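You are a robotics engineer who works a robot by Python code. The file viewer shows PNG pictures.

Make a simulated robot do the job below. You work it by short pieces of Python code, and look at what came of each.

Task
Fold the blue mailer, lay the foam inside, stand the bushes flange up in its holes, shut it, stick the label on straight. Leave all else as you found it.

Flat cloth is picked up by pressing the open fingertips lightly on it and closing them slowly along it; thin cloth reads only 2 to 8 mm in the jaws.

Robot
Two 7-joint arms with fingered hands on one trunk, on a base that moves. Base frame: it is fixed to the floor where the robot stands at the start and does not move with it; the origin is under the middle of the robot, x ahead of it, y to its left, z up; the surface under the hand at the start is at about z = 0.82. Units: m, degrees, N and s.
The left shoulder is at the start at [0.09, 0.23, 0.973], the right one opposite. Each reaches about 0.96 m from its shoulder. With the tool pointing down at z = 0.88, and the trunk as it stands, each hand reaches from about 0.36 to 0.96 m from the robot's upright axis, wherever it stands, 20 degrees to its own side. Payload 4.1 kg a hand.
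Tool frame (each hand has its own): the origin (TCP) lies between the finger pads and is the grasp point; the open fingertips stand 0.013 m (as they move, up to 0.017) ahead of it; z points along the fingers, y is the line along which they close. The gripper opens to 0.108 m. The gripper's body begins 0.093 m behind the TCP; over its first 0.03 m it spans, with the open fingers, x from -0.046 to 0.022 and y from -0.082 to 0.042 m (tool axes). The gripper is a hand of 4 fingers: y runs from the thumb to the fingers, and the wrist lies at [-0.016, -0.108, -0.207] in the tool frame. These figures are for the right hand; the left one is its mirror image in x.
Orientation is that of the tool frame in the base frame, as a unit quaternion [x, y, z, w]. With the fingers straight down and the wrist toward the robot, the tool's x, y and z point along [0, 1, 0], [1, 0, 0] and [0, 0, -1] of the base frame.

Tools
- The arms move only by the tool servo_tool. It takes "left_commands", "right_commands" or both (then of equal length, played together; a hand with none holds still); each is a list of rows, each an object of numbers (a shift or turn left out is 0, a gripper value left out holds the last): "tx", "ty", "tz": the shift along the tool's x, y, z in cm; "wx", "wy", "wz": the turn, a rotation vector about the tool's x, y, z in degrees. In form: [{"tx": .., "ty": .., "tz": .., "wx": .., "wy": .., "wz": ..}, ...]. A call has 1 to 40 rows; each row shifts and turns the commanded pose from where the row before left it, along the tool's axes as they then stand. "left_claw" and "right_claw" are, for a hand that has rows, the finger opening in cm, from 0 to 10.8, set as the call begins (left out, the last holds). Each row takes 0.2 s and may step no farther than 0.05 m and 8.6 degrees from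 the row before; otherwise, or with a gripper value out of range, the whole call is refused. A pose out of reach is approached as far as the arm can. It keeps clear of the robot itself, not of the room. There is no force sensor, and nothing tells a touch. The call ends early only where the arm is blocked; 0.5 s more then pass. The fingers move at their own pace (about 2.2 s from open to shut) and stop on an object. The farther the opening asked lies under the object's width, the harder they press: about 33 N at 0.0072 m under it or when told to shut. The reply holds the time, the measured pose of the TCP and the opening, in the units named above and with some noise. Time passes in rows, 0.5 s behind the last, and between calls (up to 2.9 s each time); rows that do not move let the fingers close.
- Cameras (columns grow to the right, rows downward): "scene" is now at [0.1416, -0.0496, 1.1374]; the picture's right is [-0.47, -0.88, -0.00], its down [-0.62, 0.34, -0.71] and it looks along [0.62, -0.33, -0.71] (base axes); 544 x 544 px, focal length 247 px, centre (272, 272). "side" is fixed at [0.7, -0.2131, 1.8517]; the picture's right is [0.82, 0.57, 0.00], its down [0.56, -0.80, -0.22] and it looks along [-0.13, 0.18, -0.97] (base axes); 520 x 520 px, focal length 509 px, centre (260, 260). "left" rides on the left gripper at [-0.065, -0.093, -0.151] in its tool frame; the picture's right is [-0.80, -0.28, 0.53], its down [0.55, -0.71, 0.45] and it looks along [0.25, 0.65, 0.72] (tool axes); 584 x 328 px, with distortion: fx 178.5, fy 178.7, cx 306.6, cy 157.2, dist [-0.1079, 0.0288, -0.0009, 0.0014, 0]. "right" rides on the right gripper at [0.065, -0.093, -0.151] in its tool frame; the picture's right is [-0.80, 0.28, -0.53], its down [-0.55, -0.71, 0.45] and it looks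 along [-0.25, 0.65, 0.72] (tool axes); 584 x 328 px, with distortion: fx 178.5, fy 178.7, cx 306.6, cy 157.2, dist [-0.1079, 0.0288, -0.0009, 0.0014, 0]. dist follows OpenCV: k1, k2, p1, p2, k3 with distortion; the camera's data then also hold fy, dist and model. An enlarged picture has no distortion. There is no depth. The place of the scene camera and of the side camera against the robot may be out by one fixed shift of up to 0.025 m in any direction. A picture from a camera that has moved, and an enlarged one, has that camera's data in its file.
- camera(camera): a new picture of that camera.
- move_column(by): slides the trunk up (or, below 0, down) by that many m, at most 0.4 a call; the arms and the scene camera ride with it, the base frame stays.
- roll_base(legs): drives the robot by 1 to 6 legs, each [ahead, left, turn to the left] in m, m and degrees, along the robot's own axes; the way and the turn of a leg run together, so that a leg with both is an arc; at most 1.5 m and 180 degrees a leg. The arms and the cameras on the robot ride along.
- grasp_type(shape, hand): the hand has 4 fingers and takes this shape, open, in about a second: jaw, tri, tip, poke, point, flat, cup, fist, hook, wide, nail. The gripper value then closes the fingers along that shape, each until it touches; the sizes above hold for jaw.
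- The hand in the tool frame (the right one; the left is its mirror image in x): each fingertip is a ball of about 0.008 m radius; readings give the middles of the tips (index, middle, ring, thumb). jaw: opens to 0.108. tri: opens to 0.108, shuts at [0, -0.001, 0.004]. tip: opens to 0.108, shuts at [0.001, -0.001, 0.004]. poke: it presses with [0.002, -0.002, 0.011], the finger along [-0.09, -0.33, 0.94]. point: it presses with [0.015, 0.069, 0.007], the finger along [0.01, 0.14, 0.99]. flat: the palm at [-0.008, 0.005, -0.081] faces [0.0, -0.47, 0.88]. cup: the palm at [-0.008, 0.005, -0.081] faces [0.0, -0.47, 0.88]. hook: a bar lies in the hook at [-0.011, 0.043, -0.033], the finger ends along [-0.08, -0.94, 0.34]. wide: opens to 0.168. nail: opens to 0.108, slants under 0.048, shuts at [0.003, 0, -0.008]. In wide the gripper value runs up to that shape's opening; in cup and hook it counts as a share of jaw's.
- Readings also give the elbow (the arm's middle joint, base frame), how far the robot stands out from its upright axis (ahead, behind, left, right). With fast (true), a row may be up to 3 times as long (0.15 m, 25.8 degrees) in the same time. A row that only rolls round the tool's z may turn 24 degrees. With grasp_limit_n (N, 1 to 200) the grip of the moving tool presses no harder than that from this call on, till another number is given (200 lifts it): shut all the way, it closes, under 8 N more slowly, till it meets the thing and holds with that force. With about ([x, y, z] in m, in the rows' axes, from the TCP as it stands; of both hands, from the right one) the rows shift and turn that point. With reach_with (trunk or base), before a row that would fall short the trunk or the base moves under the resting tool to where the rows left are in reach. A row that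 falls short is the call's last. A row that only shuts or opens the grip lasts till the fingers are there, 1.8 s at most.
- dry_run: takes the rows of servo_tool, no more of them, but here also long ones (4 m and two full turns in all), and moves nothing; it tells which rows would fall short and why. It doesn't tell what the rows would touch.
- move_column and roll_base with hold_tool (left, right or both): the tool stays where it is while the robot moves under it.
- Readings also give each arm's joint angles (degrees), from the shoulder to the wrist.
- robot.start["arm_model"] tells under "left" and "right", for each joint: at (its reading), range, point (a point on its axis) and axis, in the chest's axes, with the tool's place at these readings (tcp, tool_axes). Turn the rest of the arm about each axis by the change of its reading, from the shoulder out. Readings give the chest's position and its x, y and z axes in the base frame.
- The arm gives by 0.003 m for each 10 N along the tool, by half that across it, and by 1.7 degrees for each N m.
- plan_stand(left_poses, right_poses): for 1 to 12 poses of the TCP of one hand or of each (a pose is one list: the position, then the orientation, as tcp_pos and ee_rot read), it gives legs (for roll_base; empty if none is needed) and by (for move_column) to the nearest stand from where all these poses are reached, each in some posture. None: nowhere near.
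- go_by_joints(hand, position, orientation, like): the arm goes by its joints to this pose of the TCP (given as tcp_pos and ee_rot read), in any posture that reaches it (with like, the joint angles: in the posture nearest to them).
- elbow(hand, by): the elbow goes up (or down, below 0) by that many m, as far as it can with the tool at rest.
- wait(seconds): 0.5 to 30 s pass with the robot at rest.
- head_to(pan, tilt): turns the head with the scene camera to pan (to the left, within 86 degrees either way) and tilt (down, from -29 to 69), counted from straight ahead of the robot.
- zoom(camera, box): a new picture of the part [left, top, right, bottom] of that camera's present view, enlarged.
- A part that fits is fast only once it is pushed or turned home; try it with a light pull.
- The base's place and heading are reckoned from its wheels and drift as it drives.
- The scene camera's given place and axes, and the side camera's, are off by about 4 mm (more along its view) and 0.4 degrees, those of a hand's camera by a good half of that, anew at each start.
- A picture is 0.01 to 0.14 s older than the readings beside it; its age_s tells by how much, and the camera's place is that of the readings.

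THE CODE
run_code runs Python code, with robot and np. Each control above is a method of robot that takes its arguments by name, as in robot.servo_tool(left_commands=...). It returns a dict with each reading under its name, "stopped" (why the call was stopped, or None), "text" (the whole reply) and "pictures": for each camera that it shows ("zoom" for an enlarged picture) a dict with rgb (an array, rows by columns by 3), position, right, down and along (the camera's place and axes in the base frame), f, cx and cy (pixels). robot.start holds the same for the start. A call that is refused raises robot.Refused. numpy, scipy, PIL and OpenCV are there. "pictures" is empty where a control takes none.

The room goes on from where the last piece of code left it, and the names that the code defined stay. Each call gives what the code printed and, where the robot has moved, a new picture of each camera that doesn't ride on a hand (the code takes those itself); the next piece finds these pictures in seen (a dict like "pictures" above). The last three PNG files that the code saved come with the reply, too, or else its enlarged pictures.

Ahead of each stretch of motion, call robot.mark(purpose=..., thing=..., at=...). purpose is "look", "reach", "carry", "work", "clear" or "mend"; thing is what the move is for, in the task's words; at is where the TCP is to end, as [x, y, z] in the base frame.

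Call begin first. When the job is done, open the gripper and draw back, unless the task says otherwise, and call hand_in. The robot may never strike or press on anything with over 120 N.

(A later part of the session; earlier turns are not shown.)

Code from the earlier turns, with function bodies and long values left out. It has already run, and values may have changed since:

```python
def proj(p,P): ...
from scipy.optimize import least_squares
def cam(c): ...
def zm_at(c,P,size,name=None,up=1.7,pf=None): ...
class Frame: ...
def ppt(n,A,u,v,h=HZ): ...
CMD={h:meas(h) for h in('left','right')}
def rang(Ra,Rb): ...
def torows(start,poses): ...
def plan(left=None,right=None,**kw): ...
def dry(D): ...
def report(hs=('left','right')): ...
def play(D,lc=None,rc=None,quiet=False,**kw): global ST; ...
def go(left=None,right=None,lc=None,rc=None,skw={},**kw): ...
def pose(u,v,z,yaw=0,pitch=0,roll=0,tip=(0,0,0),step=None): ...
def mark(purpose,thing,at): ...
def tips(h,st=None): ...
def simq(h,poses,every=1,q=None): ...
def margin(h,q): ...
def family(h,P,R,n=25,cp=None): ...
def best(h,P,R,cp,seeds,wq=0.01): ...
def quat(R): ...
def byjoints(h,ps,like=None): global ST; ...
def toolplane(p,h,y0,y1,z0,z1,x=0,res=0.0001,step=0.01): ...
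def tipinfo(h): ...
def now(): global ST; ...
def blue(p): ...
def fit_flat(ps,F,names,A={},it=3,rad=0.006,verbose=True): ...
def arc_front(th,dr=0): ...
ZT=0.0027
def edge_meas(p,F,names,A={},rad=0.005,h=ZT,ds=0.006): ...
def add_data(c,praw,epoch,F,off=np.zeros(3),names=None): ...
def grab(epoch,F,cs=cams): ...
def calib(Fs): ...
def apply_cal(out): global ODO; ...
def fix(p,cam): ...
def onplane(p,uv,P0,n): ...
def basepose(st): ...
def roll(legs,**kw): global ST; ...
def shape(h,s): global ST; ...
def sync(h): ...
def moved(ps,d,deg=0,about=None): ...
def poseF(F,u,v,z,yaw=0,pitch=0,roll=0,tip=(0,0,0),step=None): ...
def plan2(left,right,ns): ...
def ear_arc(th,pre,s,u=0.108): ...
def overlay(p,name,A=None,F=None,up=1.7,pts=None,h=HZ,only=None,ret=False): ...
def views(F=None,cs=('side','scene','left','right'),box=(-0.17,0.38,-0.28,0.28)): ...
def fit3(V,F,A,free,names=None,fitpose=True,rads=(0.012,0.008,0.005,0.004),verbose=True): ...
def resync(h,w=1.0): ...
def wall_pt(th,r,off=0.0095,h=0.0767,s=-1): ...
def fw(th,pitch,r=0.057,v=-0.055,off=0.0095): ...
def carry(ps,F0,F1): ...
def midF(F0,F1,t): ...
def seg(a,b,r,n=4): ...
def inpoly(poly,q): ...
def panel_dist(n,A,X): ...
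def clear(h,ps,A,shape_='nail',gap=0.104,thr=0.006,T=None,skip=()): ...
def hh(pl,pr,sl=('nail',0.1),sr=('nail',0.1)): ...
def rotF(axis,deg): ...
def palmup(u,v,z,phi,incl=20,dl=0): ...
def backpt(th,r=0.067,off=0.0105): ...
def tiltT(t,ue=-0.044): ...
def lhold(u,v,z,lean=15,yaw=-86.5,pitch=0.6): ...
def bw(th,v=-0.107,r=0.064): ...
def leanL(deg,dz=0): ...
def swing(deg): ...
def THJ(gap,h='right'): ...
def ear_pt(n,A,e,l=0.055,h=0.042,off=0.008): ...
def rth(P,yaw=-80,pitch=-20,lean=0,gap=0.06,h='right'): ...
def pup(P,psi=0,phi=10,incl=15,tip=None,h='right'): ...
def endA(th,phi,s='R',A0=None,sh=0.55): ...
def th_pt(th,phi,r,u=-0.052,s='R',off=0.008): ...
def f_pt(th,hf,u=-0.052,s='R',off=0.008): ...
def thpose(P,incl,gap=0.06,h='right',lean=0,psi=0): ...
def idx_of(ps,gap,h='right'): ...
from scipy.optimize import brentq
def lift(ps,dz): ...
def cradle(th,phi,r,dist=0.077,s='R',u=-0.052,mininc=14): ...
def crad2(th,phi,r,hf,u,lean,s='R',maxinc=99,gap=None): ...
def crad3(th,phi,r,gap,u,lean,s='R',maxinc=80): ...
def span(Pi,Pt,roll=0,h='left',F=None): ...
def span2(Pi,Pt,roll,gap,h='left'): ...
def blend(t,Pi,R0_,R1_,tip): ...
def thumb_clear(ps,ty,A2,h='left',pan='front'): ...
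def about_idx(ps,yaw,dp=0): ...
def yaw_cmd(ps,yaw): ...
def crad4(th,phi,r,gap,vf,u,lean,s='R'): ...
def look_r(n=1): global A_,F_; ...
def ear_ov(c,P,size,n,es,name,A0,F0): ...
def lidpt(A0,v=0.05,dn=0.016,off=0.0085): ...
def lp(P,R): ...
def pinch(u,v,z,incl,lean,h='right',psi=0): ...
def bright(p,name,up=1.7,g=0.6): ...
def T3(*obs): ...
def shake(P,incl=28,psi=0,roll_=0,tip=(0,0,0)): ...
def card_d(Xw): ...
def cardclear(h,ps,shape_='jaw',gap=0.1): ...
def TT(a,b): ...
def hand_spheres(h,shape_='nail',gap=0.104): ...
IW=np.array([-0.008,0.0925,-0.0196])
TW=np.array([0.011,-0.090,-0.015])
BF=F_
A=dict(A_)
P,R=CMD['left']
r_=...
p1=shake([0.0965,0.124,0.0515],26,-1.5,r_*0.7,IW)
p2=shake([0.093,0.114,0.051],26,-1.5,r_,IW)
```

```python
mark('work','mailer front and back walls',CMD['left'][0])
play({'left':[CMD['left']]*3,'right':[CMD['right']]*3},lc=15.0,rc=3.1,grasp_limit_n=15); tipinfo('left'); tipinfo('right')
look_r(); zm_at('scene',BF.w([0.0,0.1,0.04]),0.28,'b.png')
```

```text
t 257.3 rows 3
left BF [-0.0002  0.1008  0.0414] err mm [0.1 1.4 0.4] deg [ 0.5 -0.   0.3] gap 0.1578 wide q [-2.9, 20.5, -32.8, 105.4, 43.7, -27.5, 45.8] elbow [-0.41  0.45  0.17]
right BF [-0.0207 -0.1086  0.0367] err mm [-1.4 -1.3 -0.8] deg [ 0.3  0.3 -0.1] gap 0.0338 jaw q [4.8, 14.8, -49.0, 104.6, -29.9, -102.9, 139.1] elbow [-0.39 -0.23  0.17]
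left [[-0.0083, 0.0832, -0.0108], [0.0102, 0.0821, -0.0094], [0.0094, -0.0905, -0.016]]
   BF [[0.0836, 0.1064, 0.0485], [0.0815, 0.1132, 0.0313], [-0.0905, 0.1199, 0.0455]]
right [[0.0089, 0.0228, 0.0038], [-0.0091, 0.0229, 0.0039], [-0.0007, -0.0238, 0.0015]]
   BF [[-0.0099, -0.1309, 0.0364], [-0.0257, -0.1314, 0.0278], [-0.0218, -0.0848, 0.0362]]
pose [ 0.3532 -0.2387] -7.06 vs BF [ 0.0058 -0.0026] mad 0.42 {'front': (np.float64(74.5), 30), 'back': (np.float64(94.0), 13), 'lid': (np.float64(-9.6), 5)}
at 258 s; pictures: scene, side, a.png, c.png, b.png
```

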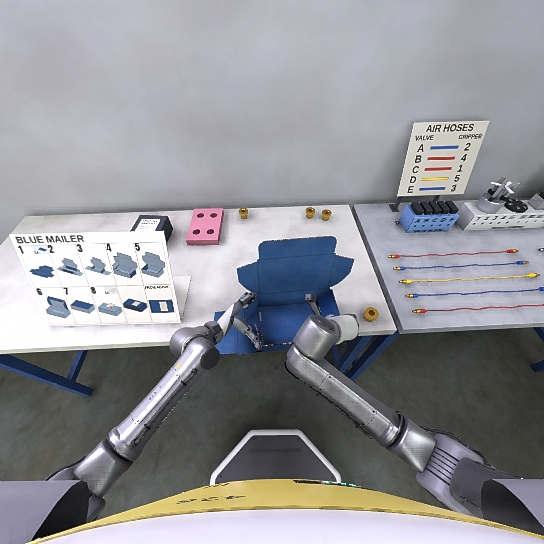

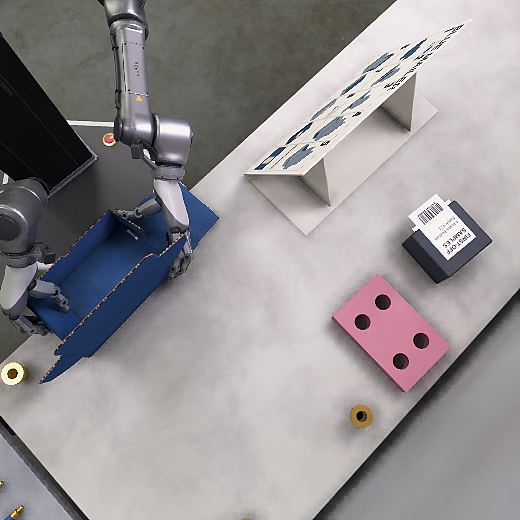

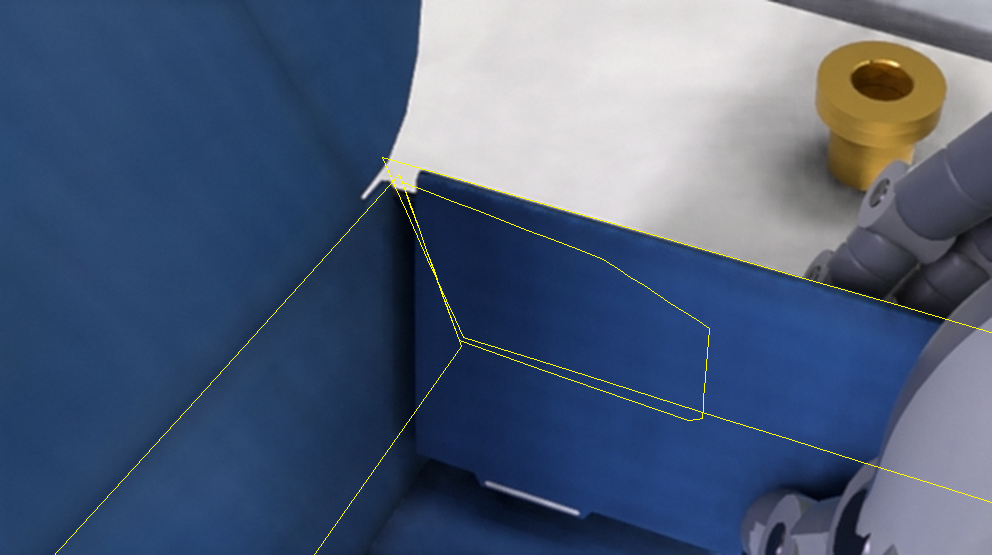

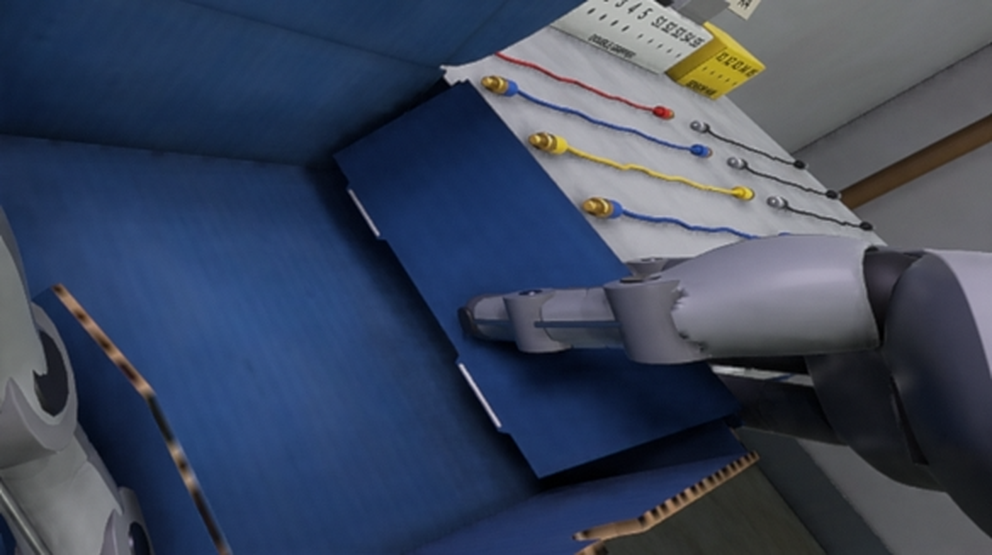

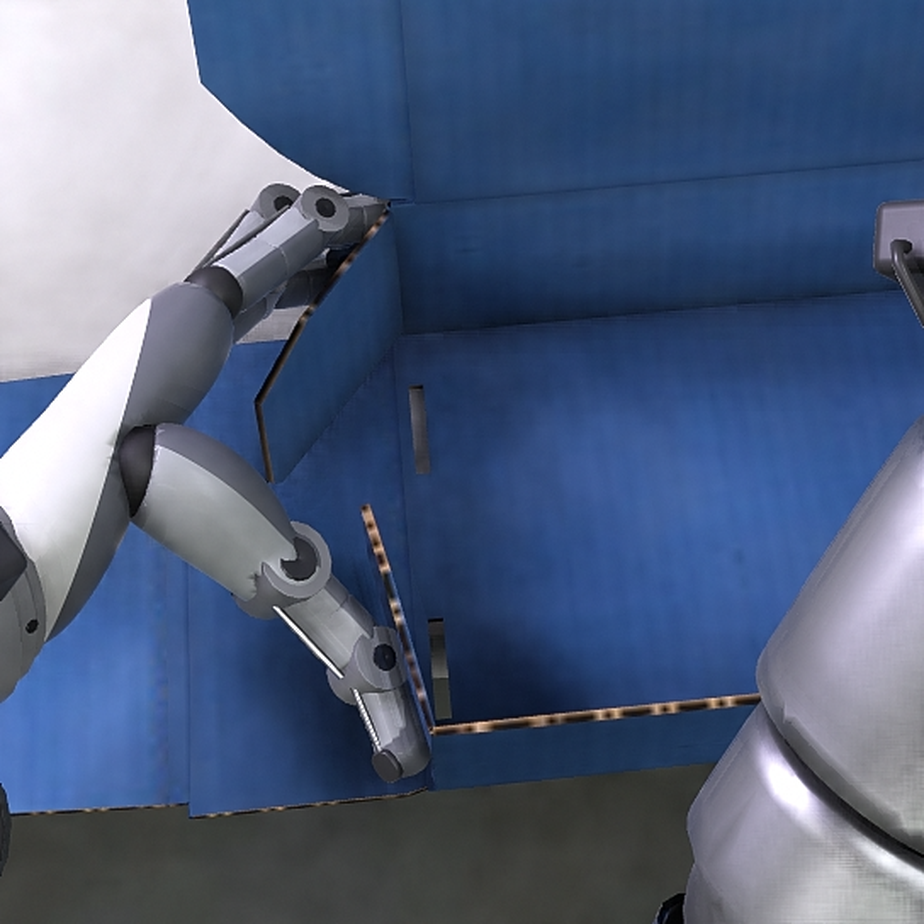

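```python
V=views(box=(-0.15,0.2,-0.2,0.28))
F0=Frame(0.3500,-0.2387,-8.2)
F_,A_=fit3(V,F0,{**A,'eFL':80,'eBL':55},['front','back','lid','eFL','eBL'],names=['front','back','lid','tuck','dL','dR','oL','iL','eFL','eBL'],rads=(0.008,0.005,0.004))
overlay(zm_at('side',BF.w([0.05,0.03,0.04]),0.5),'a.png',A_,F_,h=ZT); overlay(zm_at('scene',BF.w([0.03,0.0,0.04]),0.5),'b.png',A_,F_,h=ZT); overlay(cam('left'),'c.png',A_,F_,h=ZT)
```

```text
pose [ 0.3554 -0.2389] -7.11 vs BF [ 0.0079 -0.0024] mad 0.43 {'front': (np.float64(77.9), 3), 'back': (np.float64(95.7), 6), 'lid': (np.float64(-11.3), 3), 'eFL': (np.float64(80.0), 0), 'eBL': (np.float64(48.1), 4)}
at 258 s; pictures: a.png, b.png, c.png
```

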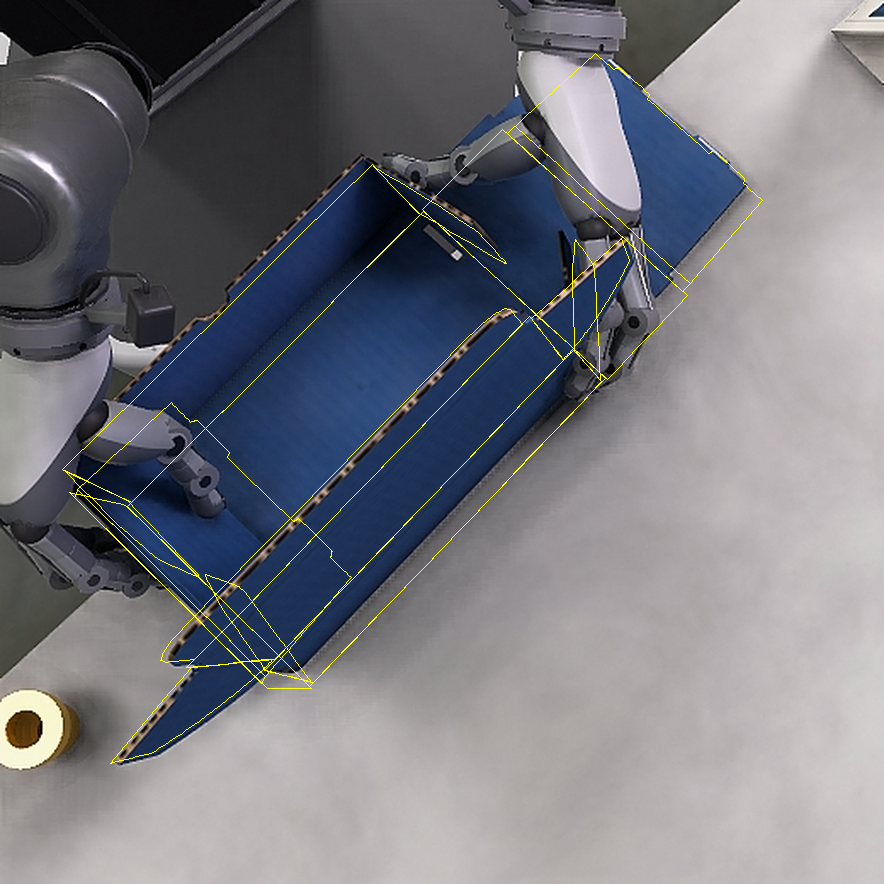

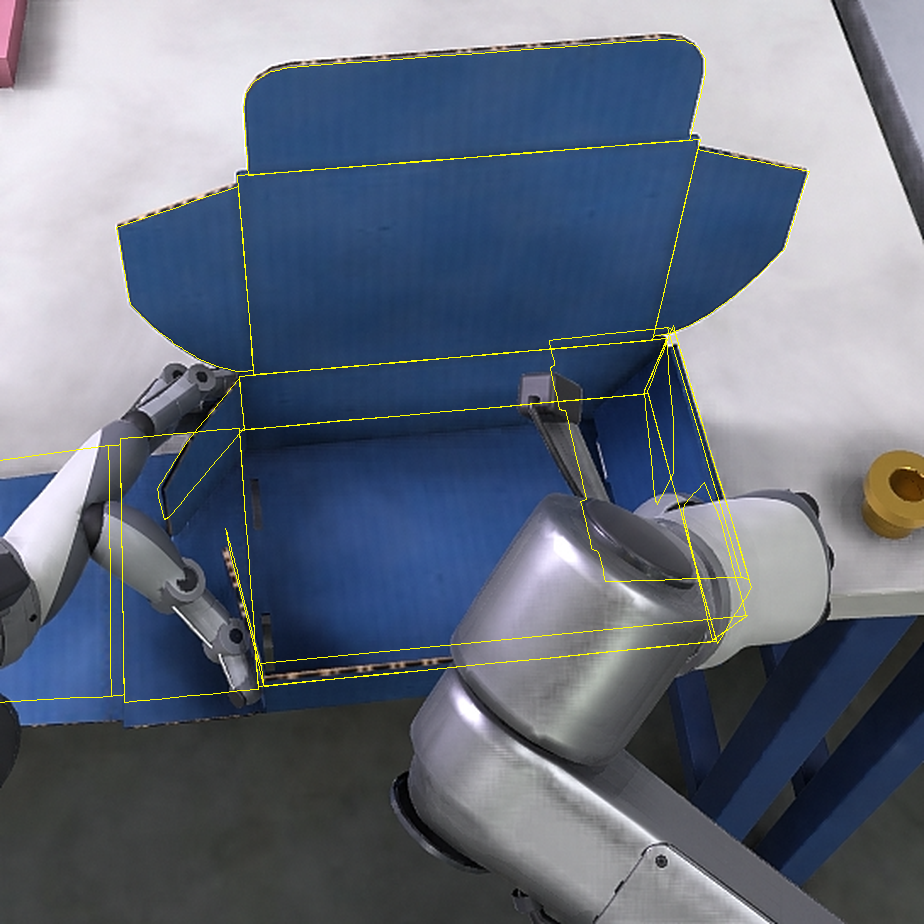

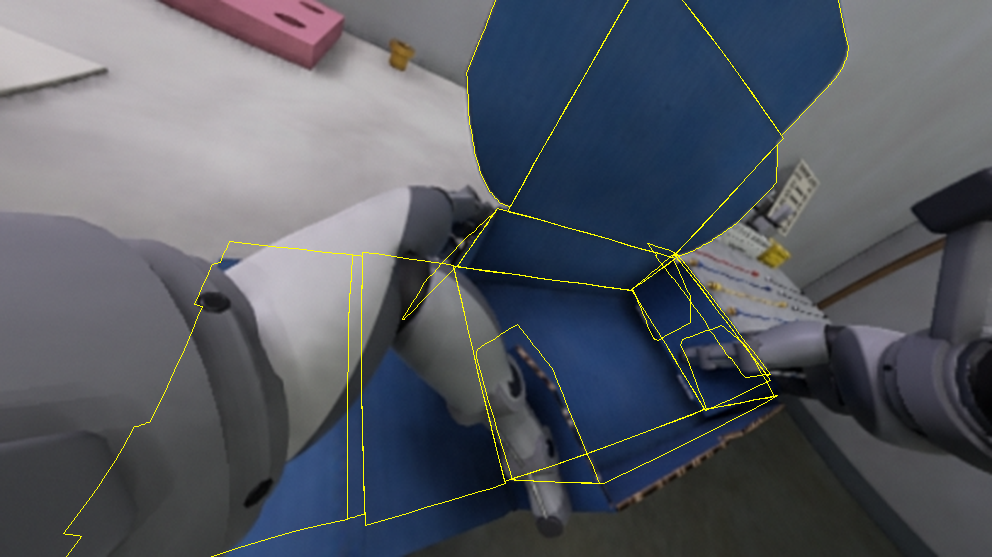

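```python
best=[]
for du in(-0.003,0.0,0.002):
    o=BF.w([du,-0.0024,0]); F0=Frame(o[0],o[1],-7.1)
    F_,A_=fit3(V,F0,{**A,'eFL':80,'eBL':55,'back':85},['front','back'],names=['front','back','lid','tuck','dL','dR','oL','iL'],rads=(0.006,0.005,0.004))
overlay(zm_at('side',BF.w([0.05,0.03,0.04]),0.5),'a.png',A_,F_,h=ZT); overlay(zm_at('scene',BF.w([0.03,0.0,0.04]),0.5),'b.png',A_,F_,h=ZT); overlay(cam('left'),'c.png',A_,F_,h=ZT)
```

```text
pose [ 0.3423 -0.2372] -7.08 vs BF [-0.0053 -0.0029] mad 0.48 {'front': (np.float64(84.7), 41), 'back': (np.float64(85.4), 57)}
pose [ 0.3423 -0.2372] -7.09 vs BF [-0.0053 -0.0029] mad 0.47 {'front': (np.float64(84.7), 41), 'back': (np.float64(85.4), 57)}
pose [ 0.3586 -0.2403] -6.77 vs BF [ 0.0114 -0.0033] mad 0.81 {'front': (np.float64(74.5), 3), 'back': (np.float64(89.4), 3)}
at 258 s; pictures: a.png, b.png, c.png
```

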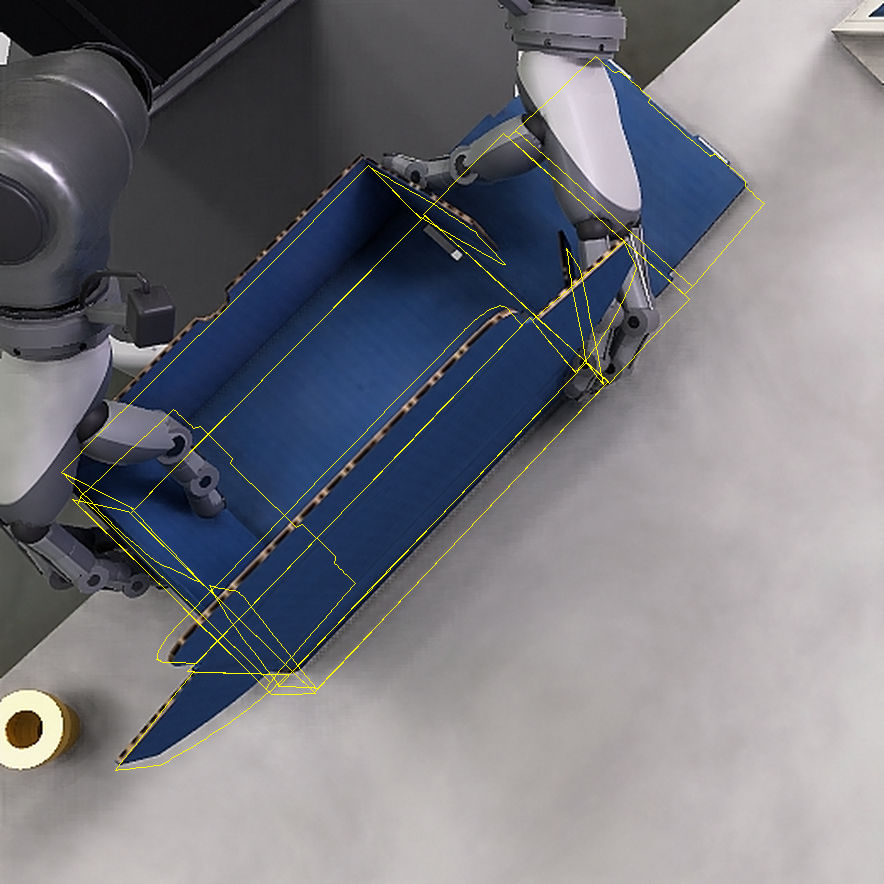

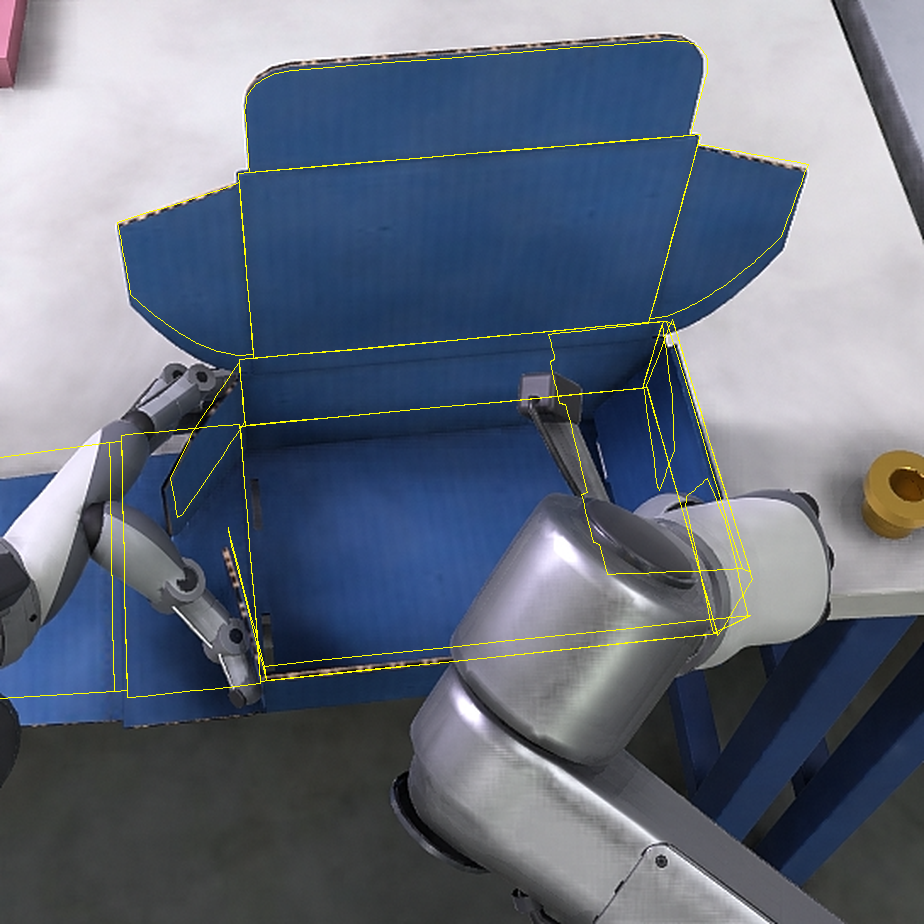

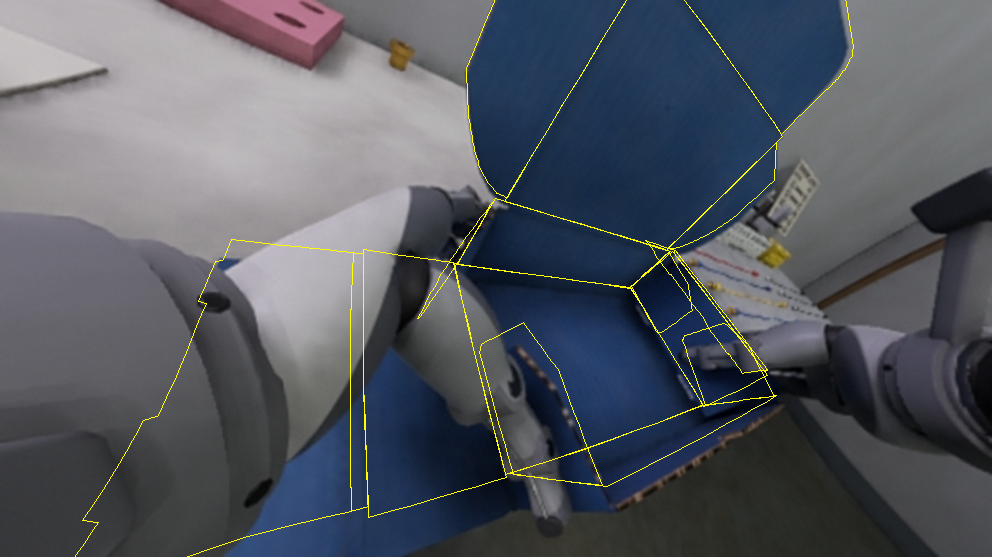

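```python
o=BF.w([-0.003,-0.0024,0]); F_,A_=fit3(V,Frame(o[0],o[1],-7.1),{**A,'eFL':80,'eBL':55,'back':85},['front','back'],names=['front','back','lid','tuck','dL','dR','oL','iL'],rads=(0.006,0.005,0.004))
BF=F_; A.update(front=A_['front'],back=A_['back'],eFL=80,eBL=55)
pa=zm_at('right',BF.w([0.072,-0.112,0.066]),0.04,'a.png'); pb=zm_at('left',BF.w([-0.07,-0.11,0.06]),0.07,'b.png'); pc=zm_at('scene',BF.w([0.06,-0.112,0.06]),0.09,'c.png')
bright(pa,'a.png',1.7,0.6); bright(pb,'b.png',1.7,0.6); bright(pc,'c.png',1.7,0.6)
```

```text
pose [ 0.3423 -0.2372] -7.08 vs BF [-0.0053 -0.0029] mad 0.48 {'front': (np.float64(84.7), 41), 'back': (np.float64(85.4), 57)}
at 258 s; pictures: a.png, b.png, c.png
```

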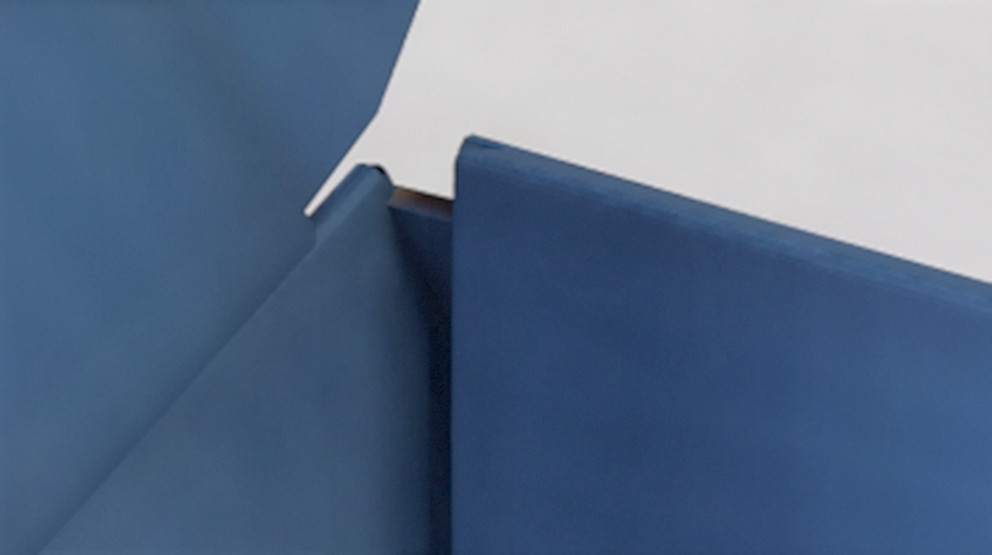

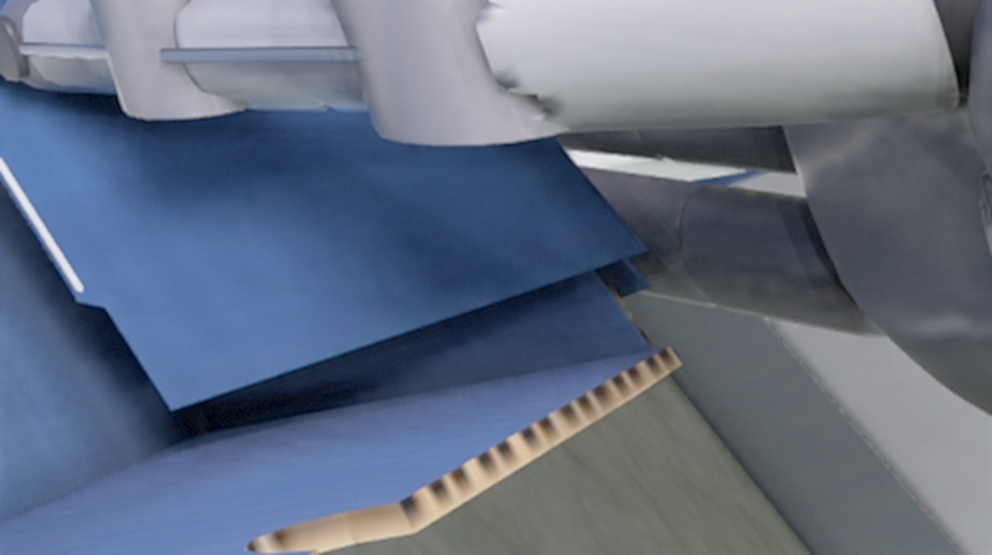

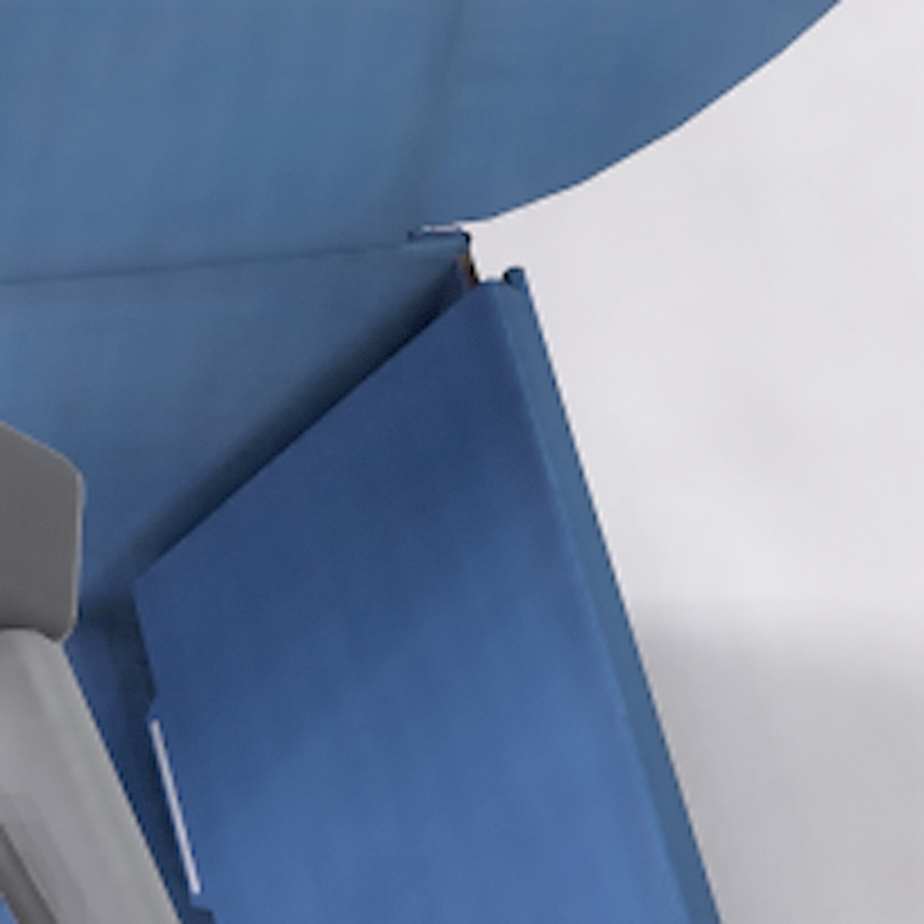

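```python
picks=[(pc,'iR',(0.0708,-0.2637,0),(135,578)),(pb,'iR',(-0.0708,-0.2637,0),(172,410)),(pc,'oR',(0.078,-0.19,0.0005),(520,270)),(pb,'iR',(-0.074,-0.1967,0.0),(632,256)),(pc,'iR',(0.074,-0.1967,0),(484,284)),(pa,'iR',(0.074,-0.1967,0),(456,160))]
def res(x):
    a={**A,'oR':x[0],'sR':x[1],'iR':x[2]}; r=[]
    for p,n,X,uv in picks:
        W=BF.w(ppt(n,a,*X)); dep=(W-p['position'])@p['along']; r+=list((proj(p,W)[0]-np.array(uv)/1.7)*dep/p['f']*1000)
    return r
s_=least_squares(res,[90,60,85]); print(s_.x,np.round(s_.fun,1))
a={**A,'oR':s_.x[0],'sR':s_.x[1],'iR':s_.x[2],'eBR':90,'eFR':90}
for p,nm in((pa,'a.png'),(pb,'b.png'),(pc,'c.png')): overlay(p,nm,a,BF,h=0,only=['oR','sR','iR','eBR','eFR','back','front'])
```

```text
[ 89.7441  46.821  104.6449] [-0.2  1.1 -0.6  0.2  1.3  0.1  1.9 -0.5 -1.6 -0.7  0.1 -0.3]
at 258 s; pictures: a.png, b.png, c.png
```

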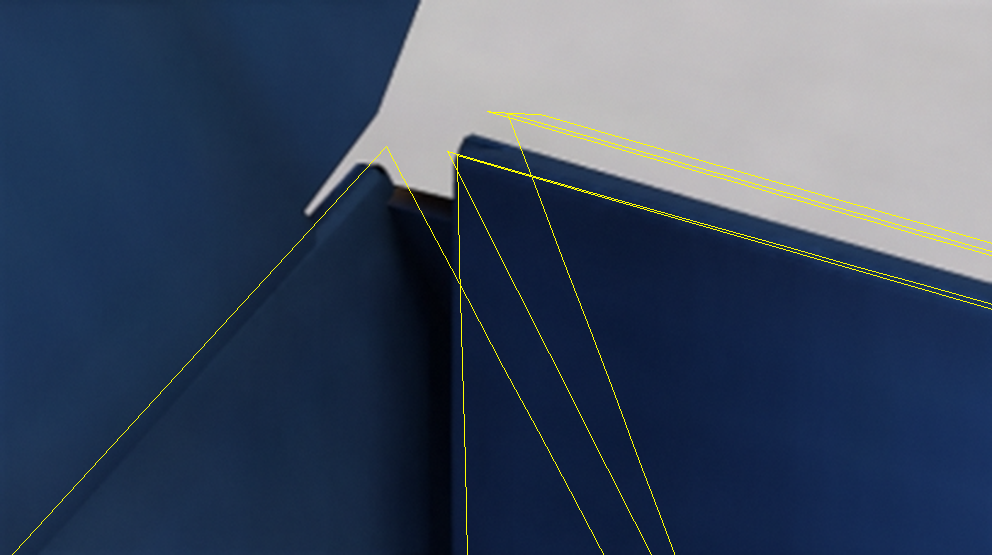

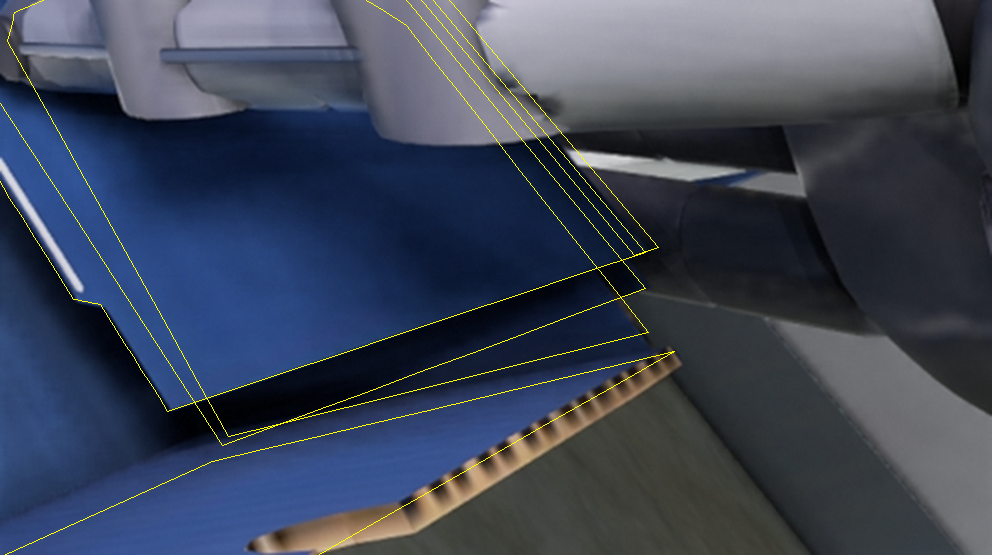

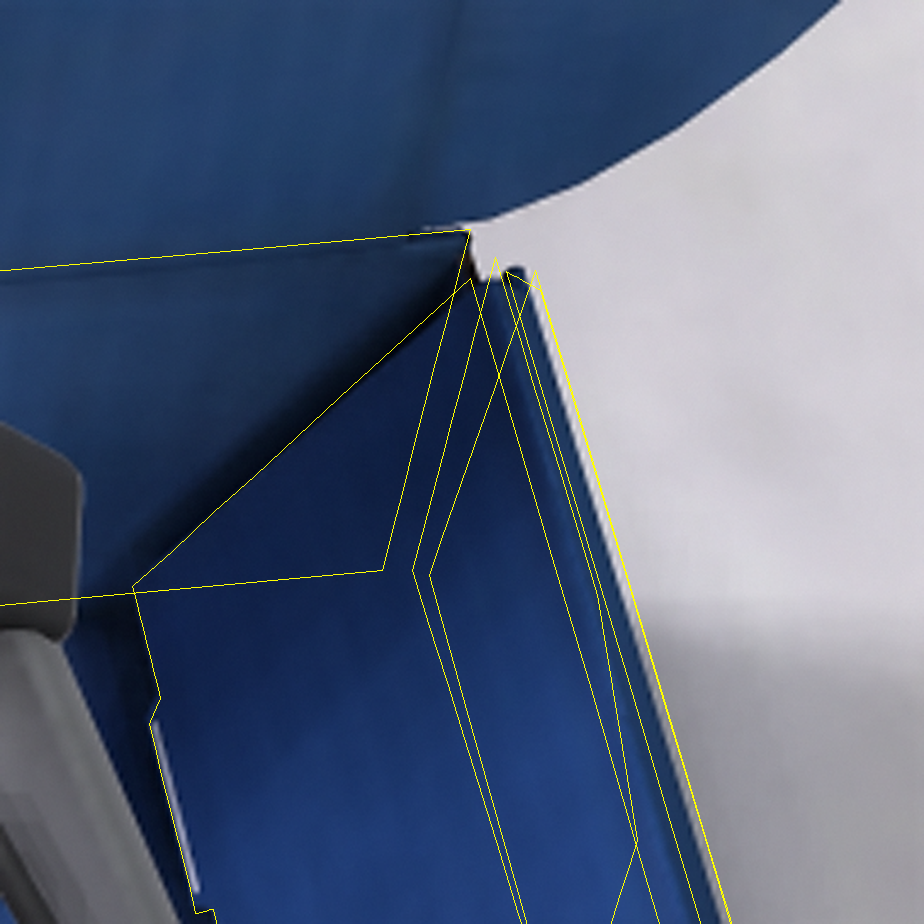

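```python
def strad(T,iv,ioff=IW,toff=TW,incl=26,r=-4):
    f=lambda psi: BF.l(shake(T,incl,psi,r,toff)[0]+shake(T,incl,psi,r,toff)[1]@np.array(ioff))[1]-iv
    psi=brentq(f,-25,25); return shake(T,incl,psi,r,toff),psi
tipinfo('left'); tipinfo('right')
w=[strad([-0.085,0.130,0.046],0.114)[0],strad([-0.0895,0.127,0.046],0.113)[0],strad([-0.089,0.122,0.046],0.111)[0]]
for ps in w: print(BF.l(ps[0]+ps[1]@IW).round(4),clear('left',ps,{**A,'eFL':88,'eBL':60},'wide',thr=0.002))
mark('mend','mailer front and back walls',w[-1][0])
play(plan2(w,None,[2,2,2]),lc=16.8); tipinfo('left'); report(['right'])
zm_at('side',BF.w([0.0,0.1,0.05]),0.28,'a.png'); zm_at('scene',BF.w([0.0,0.1,0.04]),0.28,'b.png')
```

```text
left [[-0.0083, 0.0832, -0.0108], [0.0102, 0.0821, -0.0094], [0.0094, -0.0905, -0.016]]
   BF [[0.0934, 0.1055, 0.0485], [0.0916, 0.1124, 0.0313], [-0.08, 0.1263, 0.0455]]
right [[0.0089, 0.0228, 0.0038], [-0.0091, 0.0229, 0.0039], [-0.0007, -0.0238, 0.0015]]
   BF [[-0.0099, -0.1277, 0.0364], [-0.0257, -0.1275, 0.0278], [-0.0199, -0.0811, 0.0362]]
[0.0977 0.114  0.0536] [('thumb', 'eFL', 1)]
[0.0934 0.113  0.0536] [('index', 'back', 1), ('index', 'eBL', 2), ('middle', 'back', 1), ('middle', 'eBL', 2), ('thumb', 'front', 2), ('thumb', 'eFL', 0)]
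[0.0941 0.111  0.0536] [('index', 'back', 1), ('index', 'eBL', 1), ('middle', 'back', 1), ('thumb', 'front', -2), ('thumb', 'eFL', -5)]
t 259.4 rows 6
left BF [-0.0015  0.1007  0.0444] err mm [-1.8  0.3  0.8] deg [ 0.4 -0.3  0.3] gap 0.1676 wide q [-4.4, 20.1, -32.7, 107.0, 42.3, -28.1, 46.2] elbow [-0.39  0.47  0.17]
left [[-0.0094, 0.0907, -0.0189], [0.0102, 0.0921, -0.0191], [0.0106, -0.0915, -0.0171]]
   BF [[0.0906, 0.1094, 0.0556], [0.0913, 0.118, 0.0379], [-0.0919, 0.1249, 0.0478]]
right BF [-0.0187 -0.1058  0.0367] err mm [-0.3 -2.1 -0.8] deg [ 0.2  0.3 -0.2] gap 0.0291 jaw q [4.8, 14.7, -49.1, 104.5, -30.0, -103.0, 139.1] elbow [-0.4  -0.21  0.17]
at 260 s; pictures: scene, side, a.png, b.png
```

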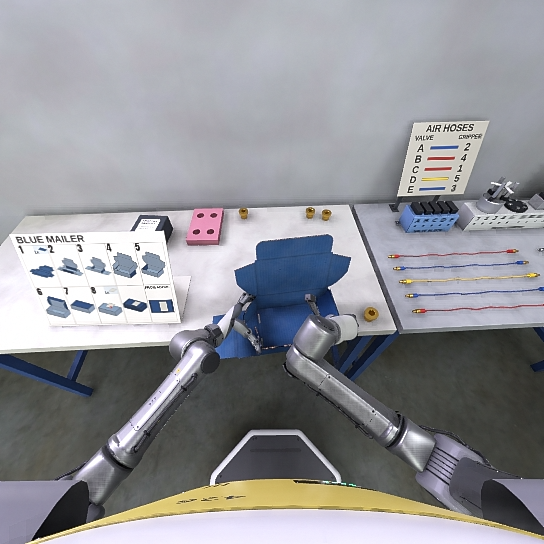

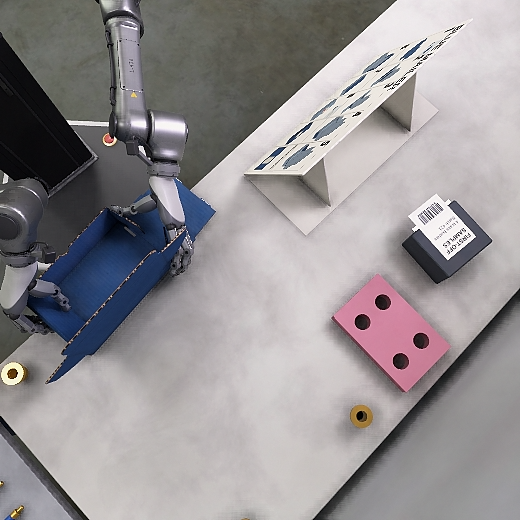

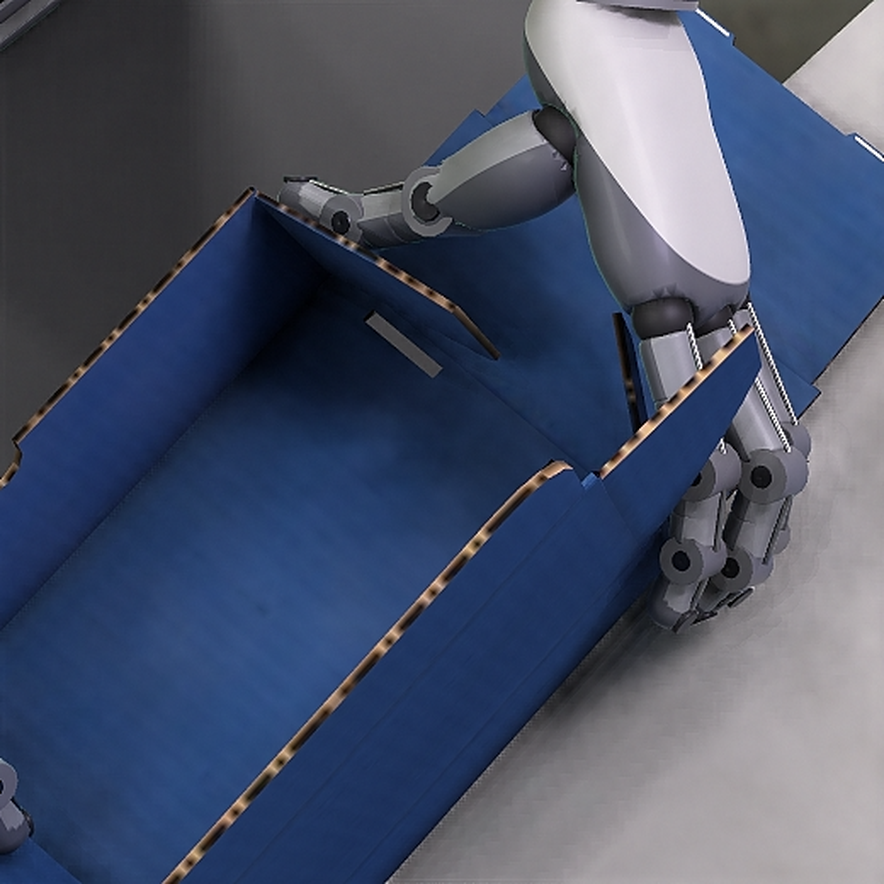

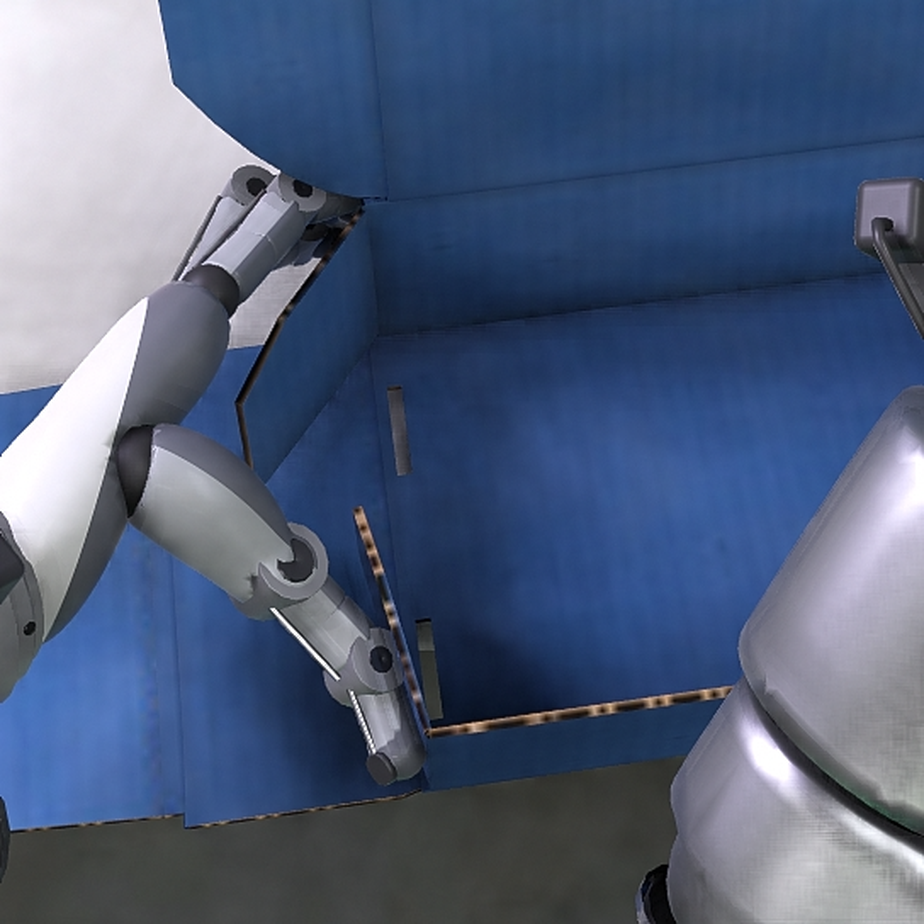

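```python
def refit(free=('front','back'),names=('front','back','lid','tuck','dL','dR','oL','iL'),degs=(0,2,-2),dus=(0,-0.003,0.003),set_=True,box=(-0.15,0.2,-0.2,0.28),V_=None,tol=0.004):
    global V,BF
    V=V_ or views(box=box); out=[]
    import io,contextlib
    for dd in degs:
        for du in dus:
            o=BF.w([du,0,0]); buf=io.StringIO()
            with contextlib.redirect_stdout(buf): F,a=fit3(V,Frame(o[0],o[1],BF.deg+dd),A,list(free),names=list(names),rads=(0.007,0.005,0.004))
            t=buf.getvalue(); import re
            cnt=sum(int(x) for x in re.findall(r', (\d+)\)',t)); mad=float(re.search(r'mad ([\d.]+)',t).group(1)); out.append((cnt/(mad+0.2),F,a,t))
    out.sort(key=lambda x:-x[0]); print(out[0][3].replace('np.float64',''),[round(o[0]) for o in out])
    if set_: BF=out[0][1]; A.update({n:float(out[0][2][n]) for n in free})
    return out[0][1],out[0][2]
refit(degs=(2,0),dus=(0,-0.003)); tipinfo('left'); tipinfo('right'); report()
```

```text
pose [ 0.338  -0.2336] -4.8 vs BF [-0.0047  0.0031] mad 0.41 {'front': ((84.9), 42), 'back': ((83.4), 62)}
 [170, 165, 152, 142]
left [[-0.0094, 0.0907, -0.0189], [0.0102, 0.0921, -0.0191], [0.0106, -0.0915, -0.0171]]
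   BF [[0.0994, 0.1024, 0.0556], [0.1004, 0.1111, 0.0379], [-0.0823, 0.1253, 0.0478]]
right [[0.0085, 0.0222, 0.0046], [-0.0099, 0.0224, 0.0053], [-0.0015, -0.0229, 0.0028]]
   BF [[-0.0093, -0.1307, 0.0356], [-0.0252, -0.1299, 0.0263], [-0.0176, -0.0852, 0.0346]]
left BF [0.007  0.0974 0.0444] err mm [-1.8  0.4  0.8] deg [ 0.4 -0.3  0.3] gap 0.1676 wide q [-4.4, 20.1, -32.7, 107.0, 42.3, -28.1, 46.2] elbow [-0.37  0.48  0.17]
right BF [-0.0183 -0.1082  0.0367] err mm [-0.4 -2.1 -0.8] deg [ 0.2  0.3 -0.2] gap 0.0291 jaw q [4.8, 14.7, -49.1, 104.5, -30.0, -103.0, 139.1] elbow [-0.4  -0.19  0.17]
at 260 s; pictures: 1562_zoom.png, 1563_zoom.png, 1564_zoom.png
```

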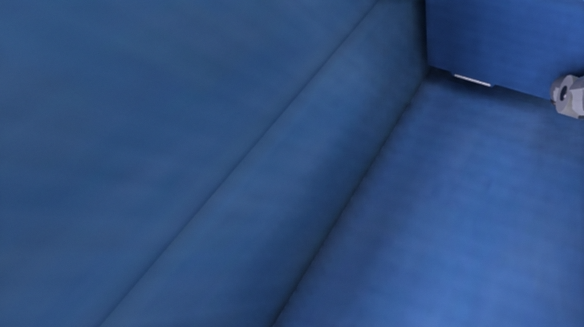

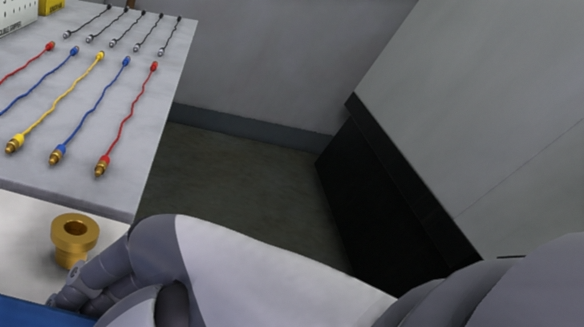

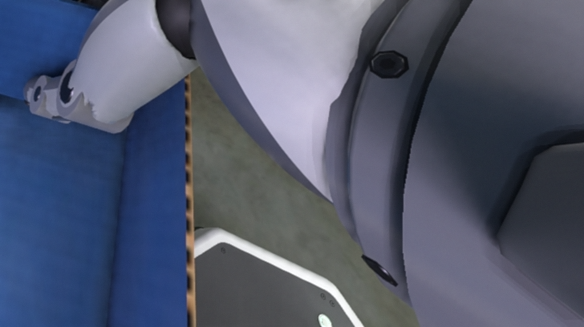

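```python
def sh(ps,d): return (ps[0]+BF.d(d),ps[1])
def about(ps,C,axis,deg):
    R=rotF(axis,deg); Cw=BF.w(C); return (Cw+R@(ps[0]-Cw),R@ps[1])
pl=sh(CMD['left'],[0.002,-0.0035,0]); pr=sh(CMD['right'],[0,0.0025,0])
mark('work','mailer front and back walls',pl[0])
play(plan2([pl],[pr],[3]),rc=3.6,grasp_limit_n=15)
play({'left':[pl]*2},lc=15.2,grasp_limit_n=12)
refit(degs=(0,1.5),dus=(0,-0.003)); tipinfo('left'); tipinfo('right'); report()
zm_at('left',BF.w([0.0,-0.09,0.04]),0.2,'a.png'); zm_at('scene',BF.w([0.0,0.1,0.04]),0.28,'b.png'); zm_at('side',BF.w([0.0,0.1,0.05]),0.28,'c.png')
```

```text
t 260.7 rows 3
left BF [0.0091 0.0961 0.0441] err mm [-1.7  2.6  0.5] deg [ 0.7 -0.2  0.3] gap 0.1676 wide q [-4.0, 19.7, -32.8, 106.6, 42.2, -28.2, 46.3] elbow [-0.37  0.47  0.17]
right BF [-0.018  -0.1033  0.0383] err mm [-0.1  0.3  0.8] deg [ 0.2  0.3 -0.2] gap 0.0381 jaw q [4.0, 13.0, -47.6, 103.8, -31.7, -102.1, 137.2] elbow [-0.41 -0.18  0.17]
t 261.9 rows 2
left BF [0.0094 0.0964 0.0442] err mm [-1.4  2.9  0.6] deg [ 0.4 -0.3  0.3] gap 0.1617 wide q [-4.1, 19.7, -32.8, 106.6, 42.1, -28.2, 46.3] elbow [-0.37  0.48  0.18]
pose [ 0.3387 -0.2364] -4.7 vs BF [ 0.0009 -0.0027] mad 0.51 {'front': ((86.1), 40), 'back': ((84.5), 59)}
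 [139, 138, 138, 138]
left [[-0.0079, 0.084, -0.0133], [0.0108, 0.0844, -0.011], [0.0108, -0.091, -0.0171]]
   BF [[0.0937, 0.1002, 0.052], [0.0936, 0.1063, 0.0342], [-0.0802, 0.1271, 0.0474]]
right [[0.0094, 0.0263, 0.0044], [-0.0095, 0.0277, 0.0048], [-0.0007, -0.0237, 0.0031]]
   BF [[-0.0094, -0.1287, 0.0365], [-0.0259, -0.1292, 0.0271], [-0.0173, -0.0783, 0.0352]]
left BF [0.0087 0.0991 0.0442] err mm [-1.4  2.9  0.6] deg [ 0.4 -0.3  0.3] gap 0.1617 wide q [-4.1, 19.7, -32.8, 106.6, 42.1, -28.2, 46.3] elbow [-0.37  0.48  0.18]
right BF [-0.0189 -0.1021  0.0371] err mm [ 0.1 -1.3 -0.4] deg [ 0.2  0.3 -0.2] gap 0.0348 jaw q [3.9, 13.0, -47.6, 103.8, -31.8, -102.0, 137.3] elbow [-0.41 -0.18  0.17]
at 262 s; pictures: scene, side, a.png, b.png, c.png
```

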